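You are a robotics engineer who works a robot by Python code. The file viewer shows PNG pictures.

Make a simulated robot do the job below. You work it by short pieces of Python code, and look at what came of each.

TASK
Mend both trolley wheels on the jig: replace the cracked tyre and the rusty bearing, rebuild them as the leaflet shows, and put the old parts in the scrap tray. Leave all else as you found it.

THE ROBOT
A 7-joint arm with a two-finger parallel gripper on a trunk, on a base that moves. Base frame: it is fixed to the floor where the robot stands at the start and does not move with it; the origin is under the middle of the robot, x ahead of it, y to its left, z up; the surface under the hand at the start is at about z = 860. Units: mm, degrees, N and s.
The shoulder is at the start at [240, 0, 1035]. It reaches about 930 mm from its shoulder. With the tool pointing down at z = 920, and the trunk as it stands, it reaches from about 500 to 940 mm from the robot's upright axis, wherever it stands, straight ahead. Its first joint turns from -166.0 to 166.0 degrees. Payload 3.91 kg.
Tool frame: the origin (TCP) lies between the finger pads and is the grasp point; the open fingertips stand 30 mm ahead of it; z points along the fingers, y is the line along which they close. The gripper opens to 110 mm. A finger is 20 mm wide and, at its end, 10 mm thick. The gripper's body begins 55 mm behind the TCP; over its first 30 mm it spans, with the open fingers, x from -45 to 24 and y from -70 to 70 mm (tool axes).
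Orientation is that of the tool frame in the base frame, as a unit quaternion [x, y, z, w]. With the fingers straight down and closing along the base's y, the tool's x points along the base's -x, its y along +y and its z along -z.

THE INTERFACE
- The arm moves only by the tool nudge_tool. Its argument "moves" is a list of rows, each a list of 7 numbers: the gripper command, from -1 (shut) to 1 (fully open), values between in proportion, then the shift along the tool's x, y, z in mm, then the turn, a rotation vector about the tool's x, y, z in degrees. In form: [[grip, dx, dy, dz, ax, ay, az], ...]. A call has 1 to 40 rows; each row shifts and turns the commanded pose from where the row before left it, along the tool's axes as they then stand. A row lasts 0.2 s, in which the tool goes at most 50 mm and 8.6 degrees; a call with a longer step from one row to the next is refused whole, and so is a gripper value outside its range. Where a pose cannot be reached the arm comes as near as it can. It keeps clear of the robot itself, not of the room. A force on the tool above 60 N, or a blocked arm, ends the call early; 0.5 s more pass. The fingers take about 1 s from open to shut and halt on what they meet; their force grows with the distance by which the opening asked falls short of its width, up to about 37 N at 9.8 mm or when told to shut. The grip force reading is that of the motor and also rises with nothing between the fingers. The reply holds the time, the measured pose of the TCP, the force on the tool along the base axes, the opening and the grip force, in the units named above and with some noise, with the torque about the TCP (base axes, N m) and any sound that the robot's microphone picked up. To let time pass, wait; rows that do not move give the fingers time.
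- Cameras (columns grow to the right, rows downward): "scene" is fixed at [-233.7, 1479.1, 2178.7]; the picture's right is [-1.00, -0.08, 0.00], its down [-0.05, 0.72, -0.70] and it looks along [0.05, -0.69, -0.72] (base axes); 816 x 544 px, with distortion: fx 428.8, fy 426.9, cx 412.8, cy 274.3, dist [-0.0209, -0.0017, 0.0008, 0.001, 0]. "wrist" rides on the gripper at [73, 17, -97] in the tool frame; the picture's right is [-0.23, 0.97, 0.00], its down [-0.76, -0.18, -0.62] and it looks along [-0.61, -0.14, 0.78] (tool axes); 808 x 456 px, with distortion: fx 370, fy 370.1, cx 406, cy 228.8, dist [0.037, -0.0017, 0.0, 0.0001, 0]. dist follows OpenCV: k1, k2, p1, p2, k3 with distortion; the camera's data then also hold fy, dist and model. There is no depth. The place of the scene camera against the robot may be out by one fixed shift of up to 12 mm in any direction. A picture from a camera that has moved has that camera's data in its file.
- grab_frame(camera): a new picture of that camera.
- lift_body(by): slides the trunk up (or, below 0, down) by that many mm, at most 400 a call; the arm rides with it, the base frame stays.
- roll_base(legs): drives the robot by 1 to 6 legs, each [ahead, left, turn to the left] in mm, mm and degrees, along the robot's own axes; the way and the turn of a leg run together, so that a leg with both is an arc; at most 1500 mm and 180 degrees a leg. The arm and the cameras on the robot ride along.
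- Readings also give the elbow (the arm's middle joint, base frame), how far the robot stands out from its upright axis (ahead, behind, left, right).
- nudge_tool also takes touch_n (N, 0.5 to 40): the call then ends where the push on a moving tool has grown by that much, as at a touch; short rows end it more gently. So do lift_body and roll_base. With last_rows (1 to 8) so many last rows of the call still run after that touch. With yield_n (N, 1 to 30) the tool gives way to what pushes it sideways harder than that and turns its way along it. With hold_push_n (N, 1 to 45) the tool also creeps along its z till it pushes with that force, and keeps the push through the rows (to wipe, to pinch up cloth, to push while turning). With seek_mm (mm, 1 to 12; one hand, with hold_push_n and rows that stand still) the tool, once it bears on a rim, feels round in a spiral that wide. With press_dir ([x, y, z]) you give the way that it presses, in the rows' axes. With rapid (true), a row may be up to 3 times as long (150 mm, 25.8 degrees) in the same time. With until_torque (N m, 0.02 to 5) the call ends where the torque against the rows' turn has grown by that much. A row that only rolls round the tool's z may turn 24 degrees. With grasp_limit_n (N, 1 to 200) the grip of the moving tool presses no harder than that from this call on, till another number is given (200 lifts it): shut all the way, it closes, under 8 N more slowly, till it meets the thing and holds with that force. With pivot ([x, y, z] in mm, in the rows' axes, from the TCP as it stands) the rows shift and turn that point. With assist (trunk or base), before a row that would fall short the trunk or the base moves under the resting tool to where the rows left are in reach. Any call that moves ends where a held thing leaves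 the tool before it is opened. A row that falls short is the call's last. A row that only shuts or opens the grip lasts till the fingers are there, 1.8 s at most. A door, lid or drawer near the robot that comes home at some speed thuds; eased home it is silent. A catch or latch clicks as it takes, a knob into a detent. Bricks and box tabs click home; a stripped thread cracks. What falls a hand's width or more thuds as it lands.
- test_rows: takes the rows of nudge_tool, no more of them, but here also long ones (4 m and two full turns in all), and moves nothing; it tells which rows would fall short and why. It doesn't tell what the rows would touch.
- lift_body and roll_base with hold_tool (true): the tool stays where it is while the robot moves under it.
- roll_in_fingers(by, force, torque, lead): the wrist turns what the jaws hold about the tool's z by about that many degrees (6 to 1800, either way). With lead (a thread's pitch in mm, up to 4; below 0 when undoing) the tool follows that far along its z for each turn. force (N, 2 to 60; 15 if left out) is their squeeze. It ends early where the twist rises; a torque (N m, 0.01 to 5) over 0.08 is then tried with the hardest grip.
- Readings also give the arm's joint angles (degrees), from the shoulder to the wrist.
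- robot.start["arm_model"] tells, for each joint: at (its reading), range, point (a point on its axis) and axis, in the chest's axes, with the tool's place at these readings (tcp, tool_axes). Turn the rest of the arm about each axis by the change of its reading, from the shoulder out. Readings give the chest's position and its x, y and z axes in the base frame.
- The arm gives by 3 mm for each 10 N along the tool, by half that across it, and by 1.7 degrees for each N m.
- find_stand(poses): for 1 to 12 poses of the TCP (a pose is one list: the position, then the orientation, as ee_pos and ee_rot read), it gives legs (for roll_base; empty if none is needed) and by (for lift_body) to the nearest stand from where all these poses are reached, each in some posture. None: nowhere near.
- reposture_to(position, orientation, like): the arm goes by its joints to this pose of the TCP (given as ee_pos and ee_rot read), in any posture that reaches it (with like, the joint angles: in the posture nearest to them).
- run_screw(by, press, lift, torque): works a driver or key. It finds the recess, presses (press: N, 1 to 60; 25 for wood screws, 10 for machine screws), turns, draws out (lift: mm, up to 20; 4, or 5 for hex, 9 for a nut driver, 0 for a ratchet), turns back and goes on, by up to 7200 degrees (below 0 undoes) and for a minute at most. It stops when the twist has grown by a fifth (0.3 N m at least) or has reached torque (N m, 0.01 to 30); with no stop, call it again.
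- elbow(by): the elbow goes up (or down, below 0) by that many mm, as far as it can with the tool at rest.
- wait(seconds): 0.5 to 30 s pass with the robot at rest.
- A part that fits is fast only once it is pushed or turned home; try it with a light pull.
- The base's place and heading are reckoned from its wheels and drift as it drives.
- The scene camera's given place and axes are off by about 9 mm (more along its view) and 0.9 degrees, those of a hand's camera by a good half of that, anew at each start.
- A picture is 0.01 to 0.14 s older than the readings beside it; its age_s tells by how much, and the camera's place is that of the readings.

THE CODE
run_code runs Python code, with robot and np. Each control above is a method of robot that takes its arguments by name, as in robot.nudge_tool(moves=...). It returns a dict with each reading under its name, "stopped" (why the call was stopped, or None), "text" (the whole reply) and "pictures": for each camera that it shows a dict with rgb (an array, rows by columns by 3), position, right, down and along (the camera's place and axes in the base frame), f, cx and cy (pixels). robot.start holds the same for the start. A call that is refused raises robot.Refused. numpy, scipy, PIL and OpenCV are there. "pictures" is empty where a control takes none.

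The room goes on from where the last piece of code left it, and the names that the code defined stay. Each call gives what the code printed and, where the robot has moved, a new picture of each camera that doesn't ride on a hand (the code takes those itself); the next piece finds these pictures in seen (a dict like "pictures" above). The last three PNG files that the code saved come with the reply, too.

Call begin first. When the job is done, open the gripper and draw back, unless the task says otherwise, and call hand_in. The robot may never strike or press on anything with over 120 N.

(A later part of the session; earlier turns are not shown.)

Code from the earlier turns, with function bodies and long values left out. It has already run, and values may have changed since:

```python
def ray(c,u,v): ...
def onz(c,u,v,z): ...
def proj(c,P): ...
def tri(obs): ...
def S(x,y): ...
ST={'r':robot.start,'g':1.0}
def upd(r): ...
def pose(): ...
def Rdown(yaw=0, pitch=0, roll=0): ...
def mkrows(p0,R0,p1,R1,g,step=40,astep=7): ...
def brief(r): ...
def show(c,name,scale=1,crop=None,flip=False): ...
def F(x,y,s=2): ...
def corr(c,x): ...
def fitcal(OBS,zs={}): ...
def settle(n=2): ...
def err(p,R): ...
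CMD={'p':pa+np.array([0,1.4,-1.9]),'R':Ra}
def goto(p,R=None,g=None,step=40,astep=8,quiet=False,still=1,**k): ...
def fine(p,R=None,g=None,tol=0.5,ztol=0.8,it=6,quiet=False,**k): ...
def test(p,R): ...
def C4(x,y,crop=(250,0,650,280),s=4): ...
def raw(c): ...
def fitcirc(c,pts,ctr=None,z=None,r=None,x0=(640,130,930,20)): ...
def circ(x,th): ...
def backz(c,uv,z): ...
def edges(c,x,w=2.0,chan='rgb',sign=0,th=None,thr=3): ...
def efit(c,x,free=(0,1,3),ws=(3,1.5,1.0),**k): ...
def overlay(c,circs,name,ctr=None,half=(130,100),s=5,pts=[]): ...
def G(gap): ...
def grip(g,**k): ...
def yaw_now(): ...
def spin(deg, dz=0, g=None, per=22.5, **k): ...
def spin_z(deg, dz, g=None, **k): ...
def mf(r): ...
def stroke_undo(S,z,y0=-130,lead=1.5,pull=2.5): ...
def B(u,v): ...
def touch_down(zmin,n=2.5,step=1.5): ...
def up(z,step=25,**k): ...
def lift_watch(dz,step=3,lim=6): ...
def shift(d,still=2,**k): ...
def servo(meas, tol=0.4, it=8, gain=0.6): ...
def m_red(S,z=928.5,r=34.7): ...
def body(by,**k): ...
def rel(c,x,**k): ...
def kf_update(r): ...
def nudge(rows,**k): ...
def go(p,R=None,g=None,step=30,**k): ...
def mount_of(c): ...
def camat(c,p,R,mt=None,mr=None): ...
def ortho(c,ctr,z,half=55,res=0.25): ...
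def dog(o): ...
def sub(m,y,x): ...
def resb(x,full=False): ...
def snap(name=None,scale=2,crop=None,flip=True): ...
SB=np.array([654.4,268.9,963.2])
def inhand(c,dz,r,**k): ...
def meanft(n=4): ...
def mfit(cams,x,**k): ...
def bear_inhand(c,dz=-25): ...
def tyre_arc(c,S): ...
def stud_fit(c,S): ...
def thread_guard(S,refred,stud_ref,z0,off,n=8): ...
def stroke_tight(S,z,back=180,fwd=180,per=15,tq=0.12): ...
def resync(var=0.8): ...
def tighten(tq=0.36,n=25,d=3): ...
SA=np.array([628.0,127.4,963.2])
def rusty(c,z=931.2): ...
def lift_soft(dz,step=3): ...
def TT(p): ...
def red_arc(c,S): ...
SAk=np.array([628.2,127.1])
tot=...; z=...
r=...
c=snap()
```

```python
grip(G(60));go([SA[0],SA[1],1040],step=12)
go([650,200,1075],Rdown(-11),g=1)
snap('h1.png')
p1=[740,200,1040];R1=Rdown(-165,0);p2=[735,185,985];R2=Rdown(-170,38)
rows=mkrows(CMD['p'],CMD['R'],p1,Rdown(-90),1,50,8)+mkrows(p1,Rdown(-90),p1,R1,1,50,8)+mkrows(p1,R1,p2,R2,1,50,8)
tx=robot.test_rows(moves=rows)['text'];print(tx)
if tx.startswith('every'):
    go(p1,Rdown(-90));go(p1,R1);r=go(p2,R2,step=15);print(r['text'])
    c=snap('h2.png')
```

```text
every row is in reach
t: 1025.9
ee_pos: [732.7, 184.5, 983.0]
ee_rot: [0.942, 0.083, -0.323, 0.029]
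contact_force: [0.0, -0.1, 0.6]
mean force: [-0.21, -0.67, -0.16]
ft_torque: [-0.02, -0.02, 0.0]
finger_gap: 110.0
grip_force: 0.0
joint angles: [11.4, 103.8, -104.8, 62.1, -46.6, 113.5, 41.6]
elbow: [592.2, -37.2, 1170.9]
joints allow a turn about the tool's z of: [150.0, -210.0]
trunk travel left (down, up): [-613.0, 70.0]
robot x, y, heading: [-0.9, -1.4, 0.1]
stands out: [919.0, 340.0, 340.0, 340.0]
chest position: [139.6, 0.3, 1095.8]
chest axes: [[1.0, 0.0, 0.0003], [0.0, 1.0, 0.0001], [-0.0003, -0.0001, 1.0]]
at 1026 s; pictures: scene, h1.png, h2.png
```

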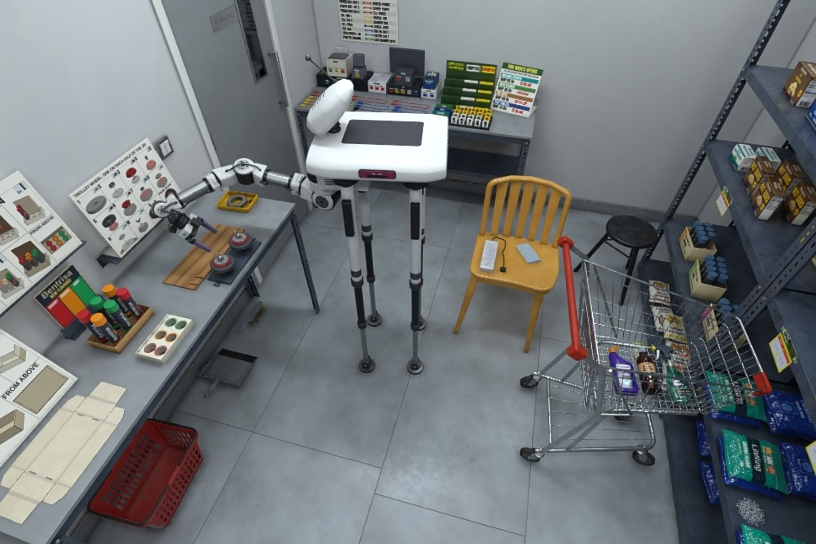

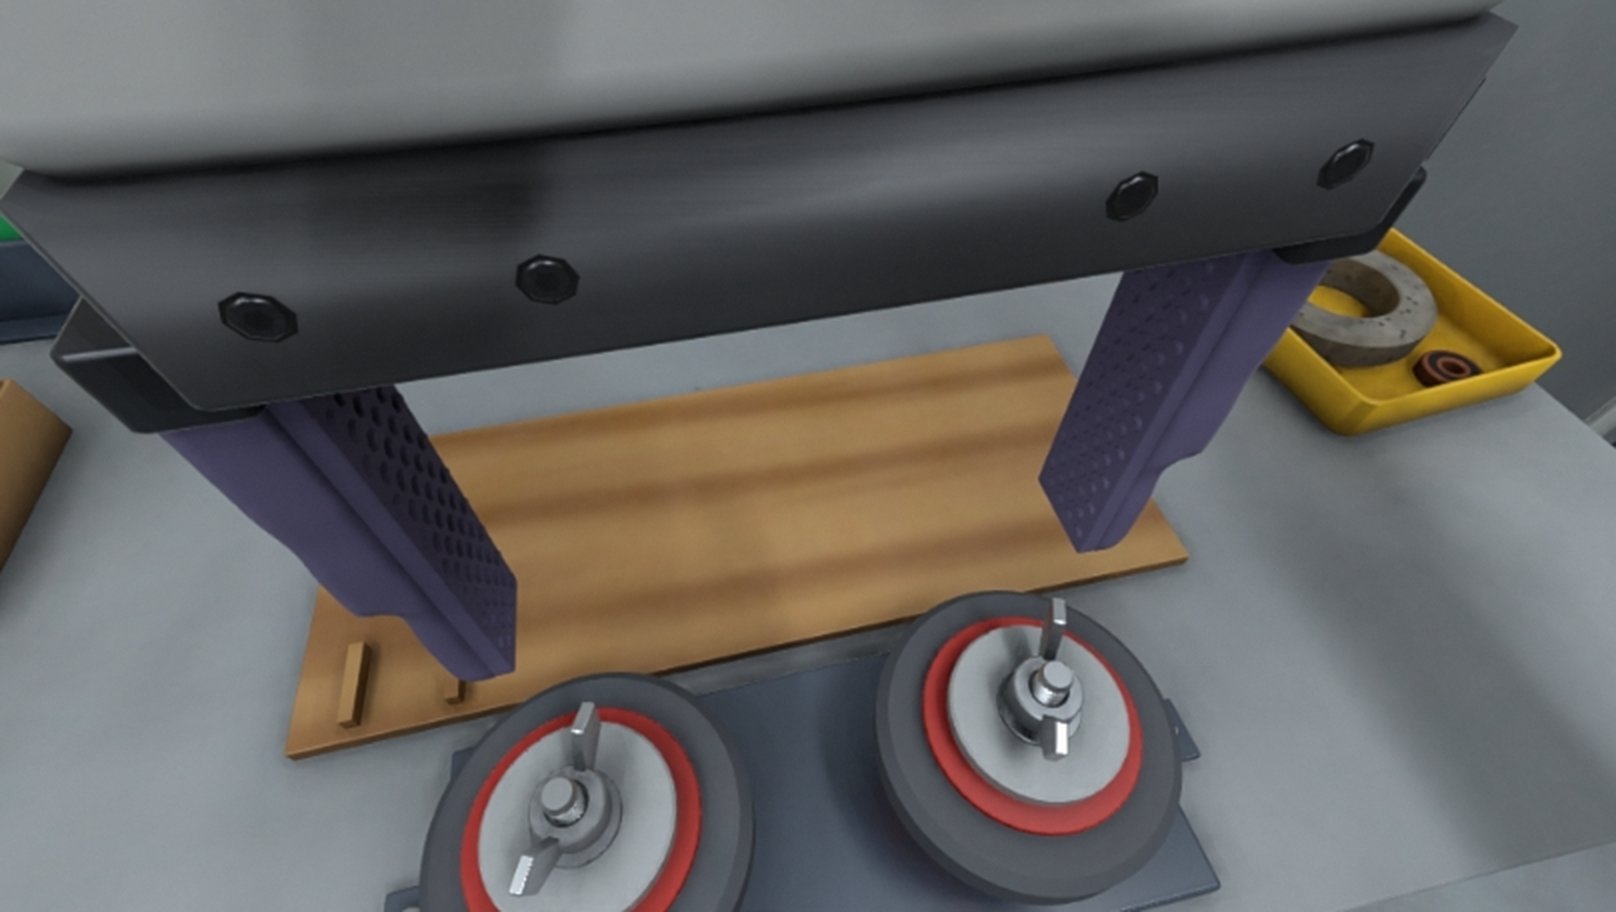

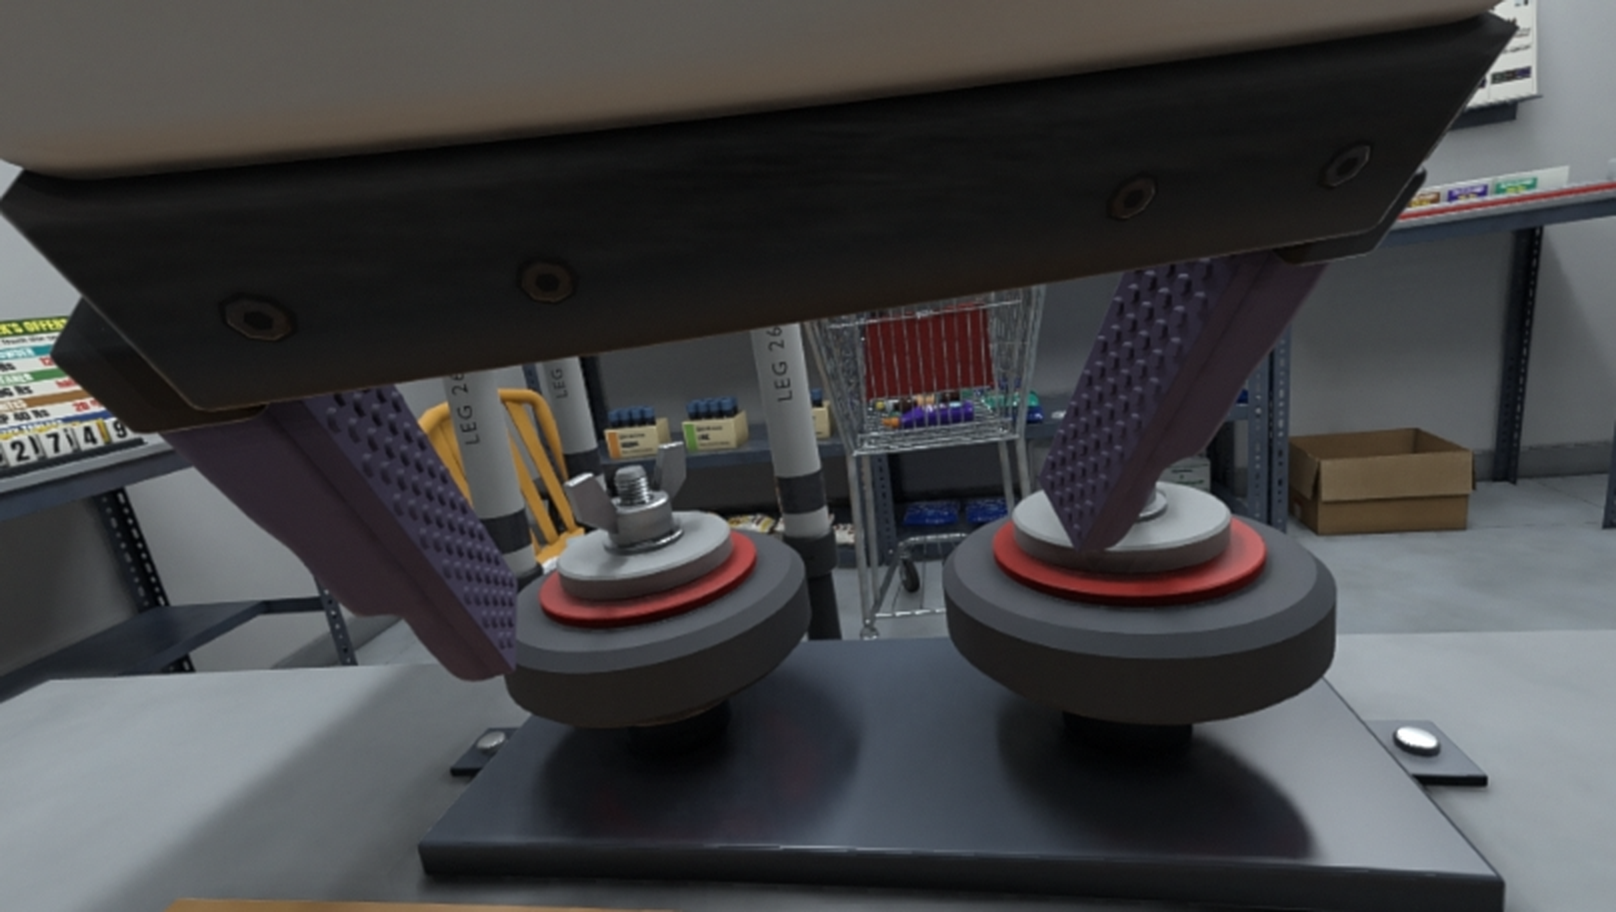

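```python
p3=[748,250,985];R3=Rdown(-178,36)
tx=robot.test_rows(moves=mkrows(CMD['p'],CMD['R'],p3,R3,1,50,8))['text'];print(tx)
if tx.startswith('every'):
    go(p3,R3,step=15);c=snap();overlay(c,[[SB[0],SB[1],937.5,27.7]],'h1.png',half=(140,110),s=5)
go([740,200,1060],Rdown(-165,0),step=20);go([700,150,1100],Rdown(-90));go([640,60,1130],Rdown(-5))
r=go([560,40,1140],Rdown(0));r=upd(robot.wait(seconds=2));print(r['text'])
snap('h2.png')
```

```text
every row is in reach
t: 1037.6
ee_pos: [559.8, 38.7, 1138.5]
ee_rot: [-0.002, 1.0, 0.001, 0.0]
contact_force: [0.6, -0.1, 0.3]
mean force: [0.1, 0.05, -0.1]
ft_torque: [0.02, -0.03, -0.01]
finger_gap: 110.0
grip_force: 0.0
joint angles: [61.4, 109.1, -57.2, 122.9, -55.0, 104.4, -108.2]
elbow: [426.3, -278.0, 1236.4]
trunk travel left (down, up): [-613.0, 70.0]
robot x, y, heading: [-0.9, -1.4, 0.1]
stands out: [606.0, 340.0, 340.0, 342.0]
chest position: [140.5, 0.2, 1098.5]
chest axes: [[1.0, 0.0, 0.0], [0.0, 1.0, 0.0], [0.0, 0.0, 1.0]]
at 1038 s; pictures: scene, h1.png, h2.png
```

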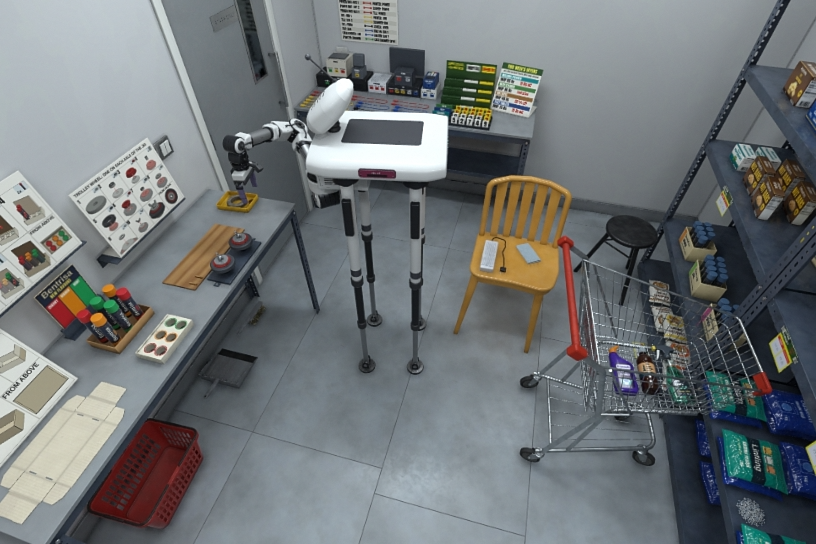

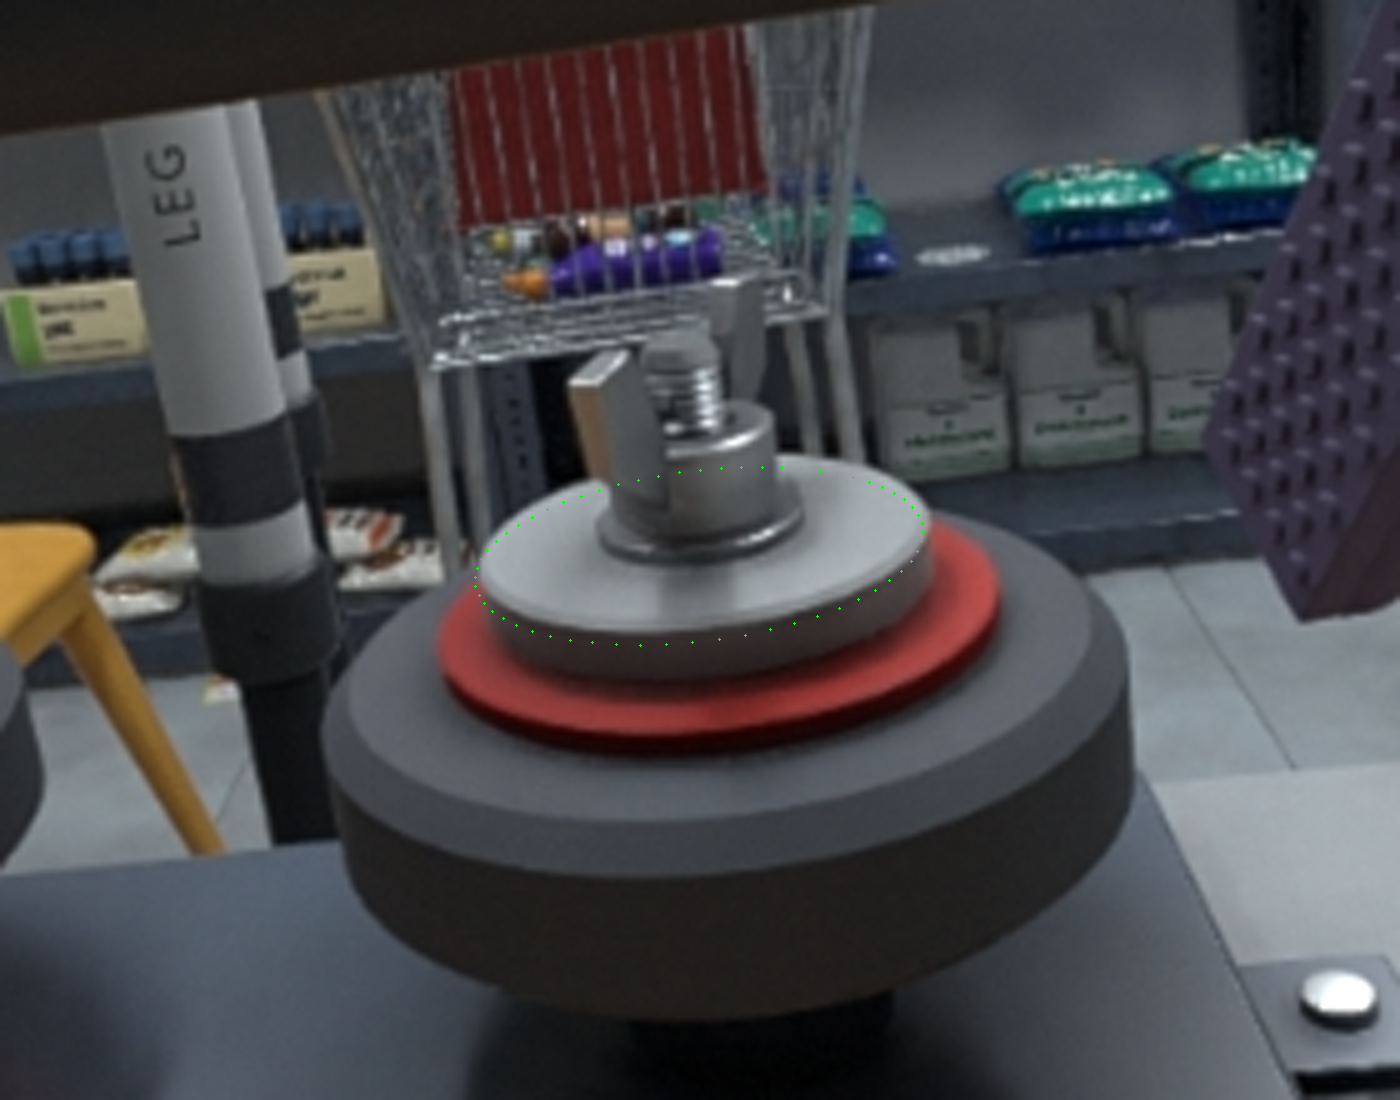

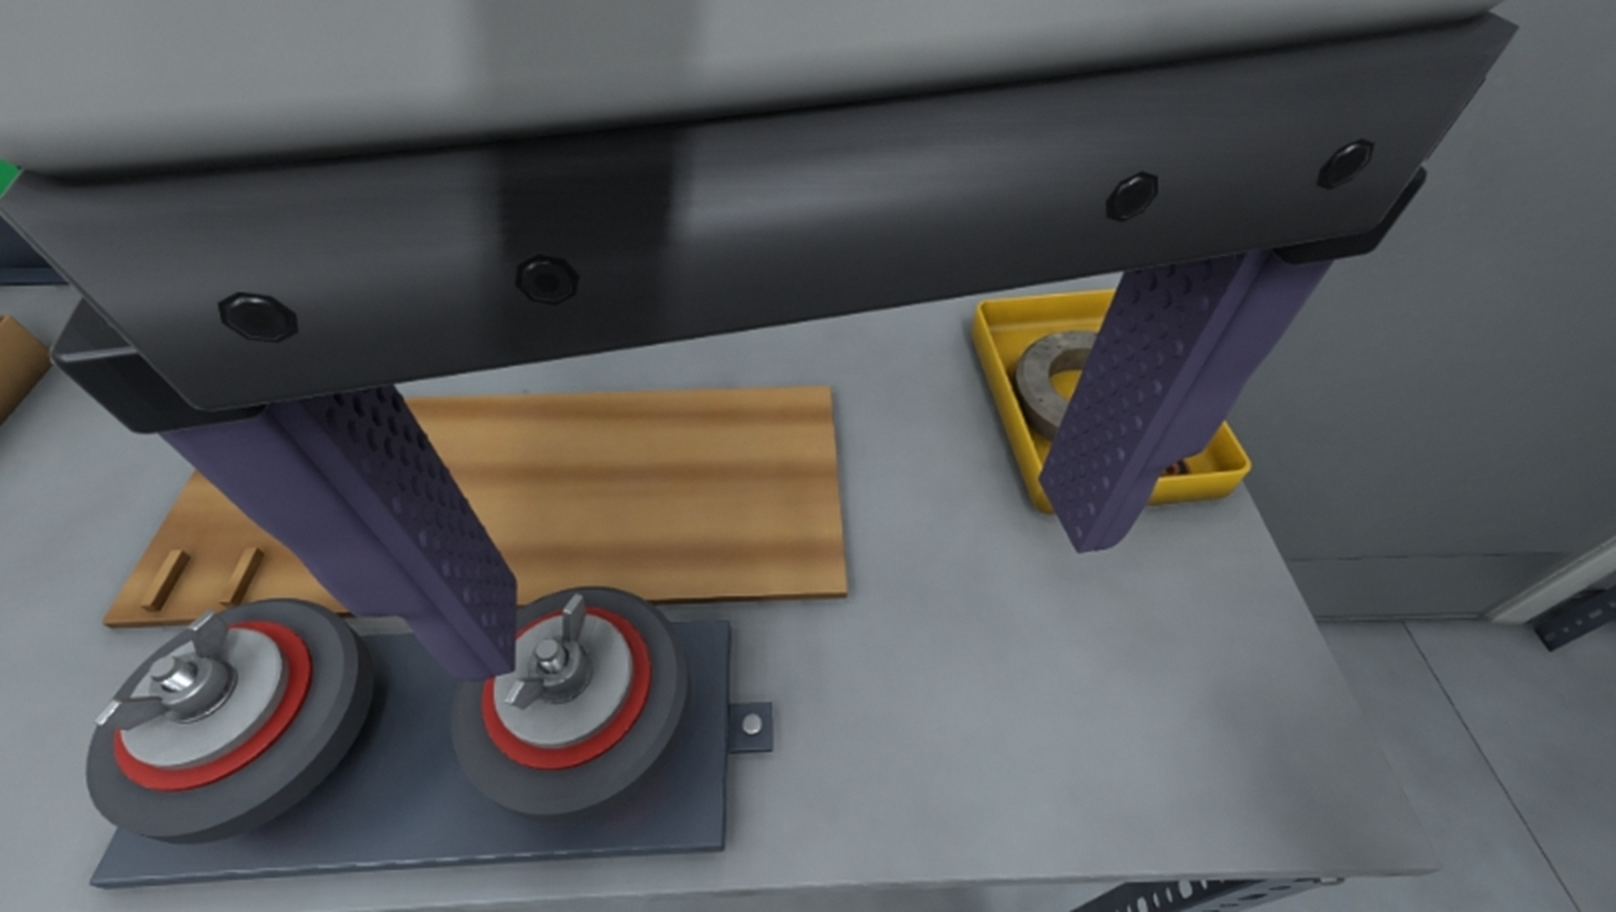

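Request:
hand_in()

```text
Handed in.
```

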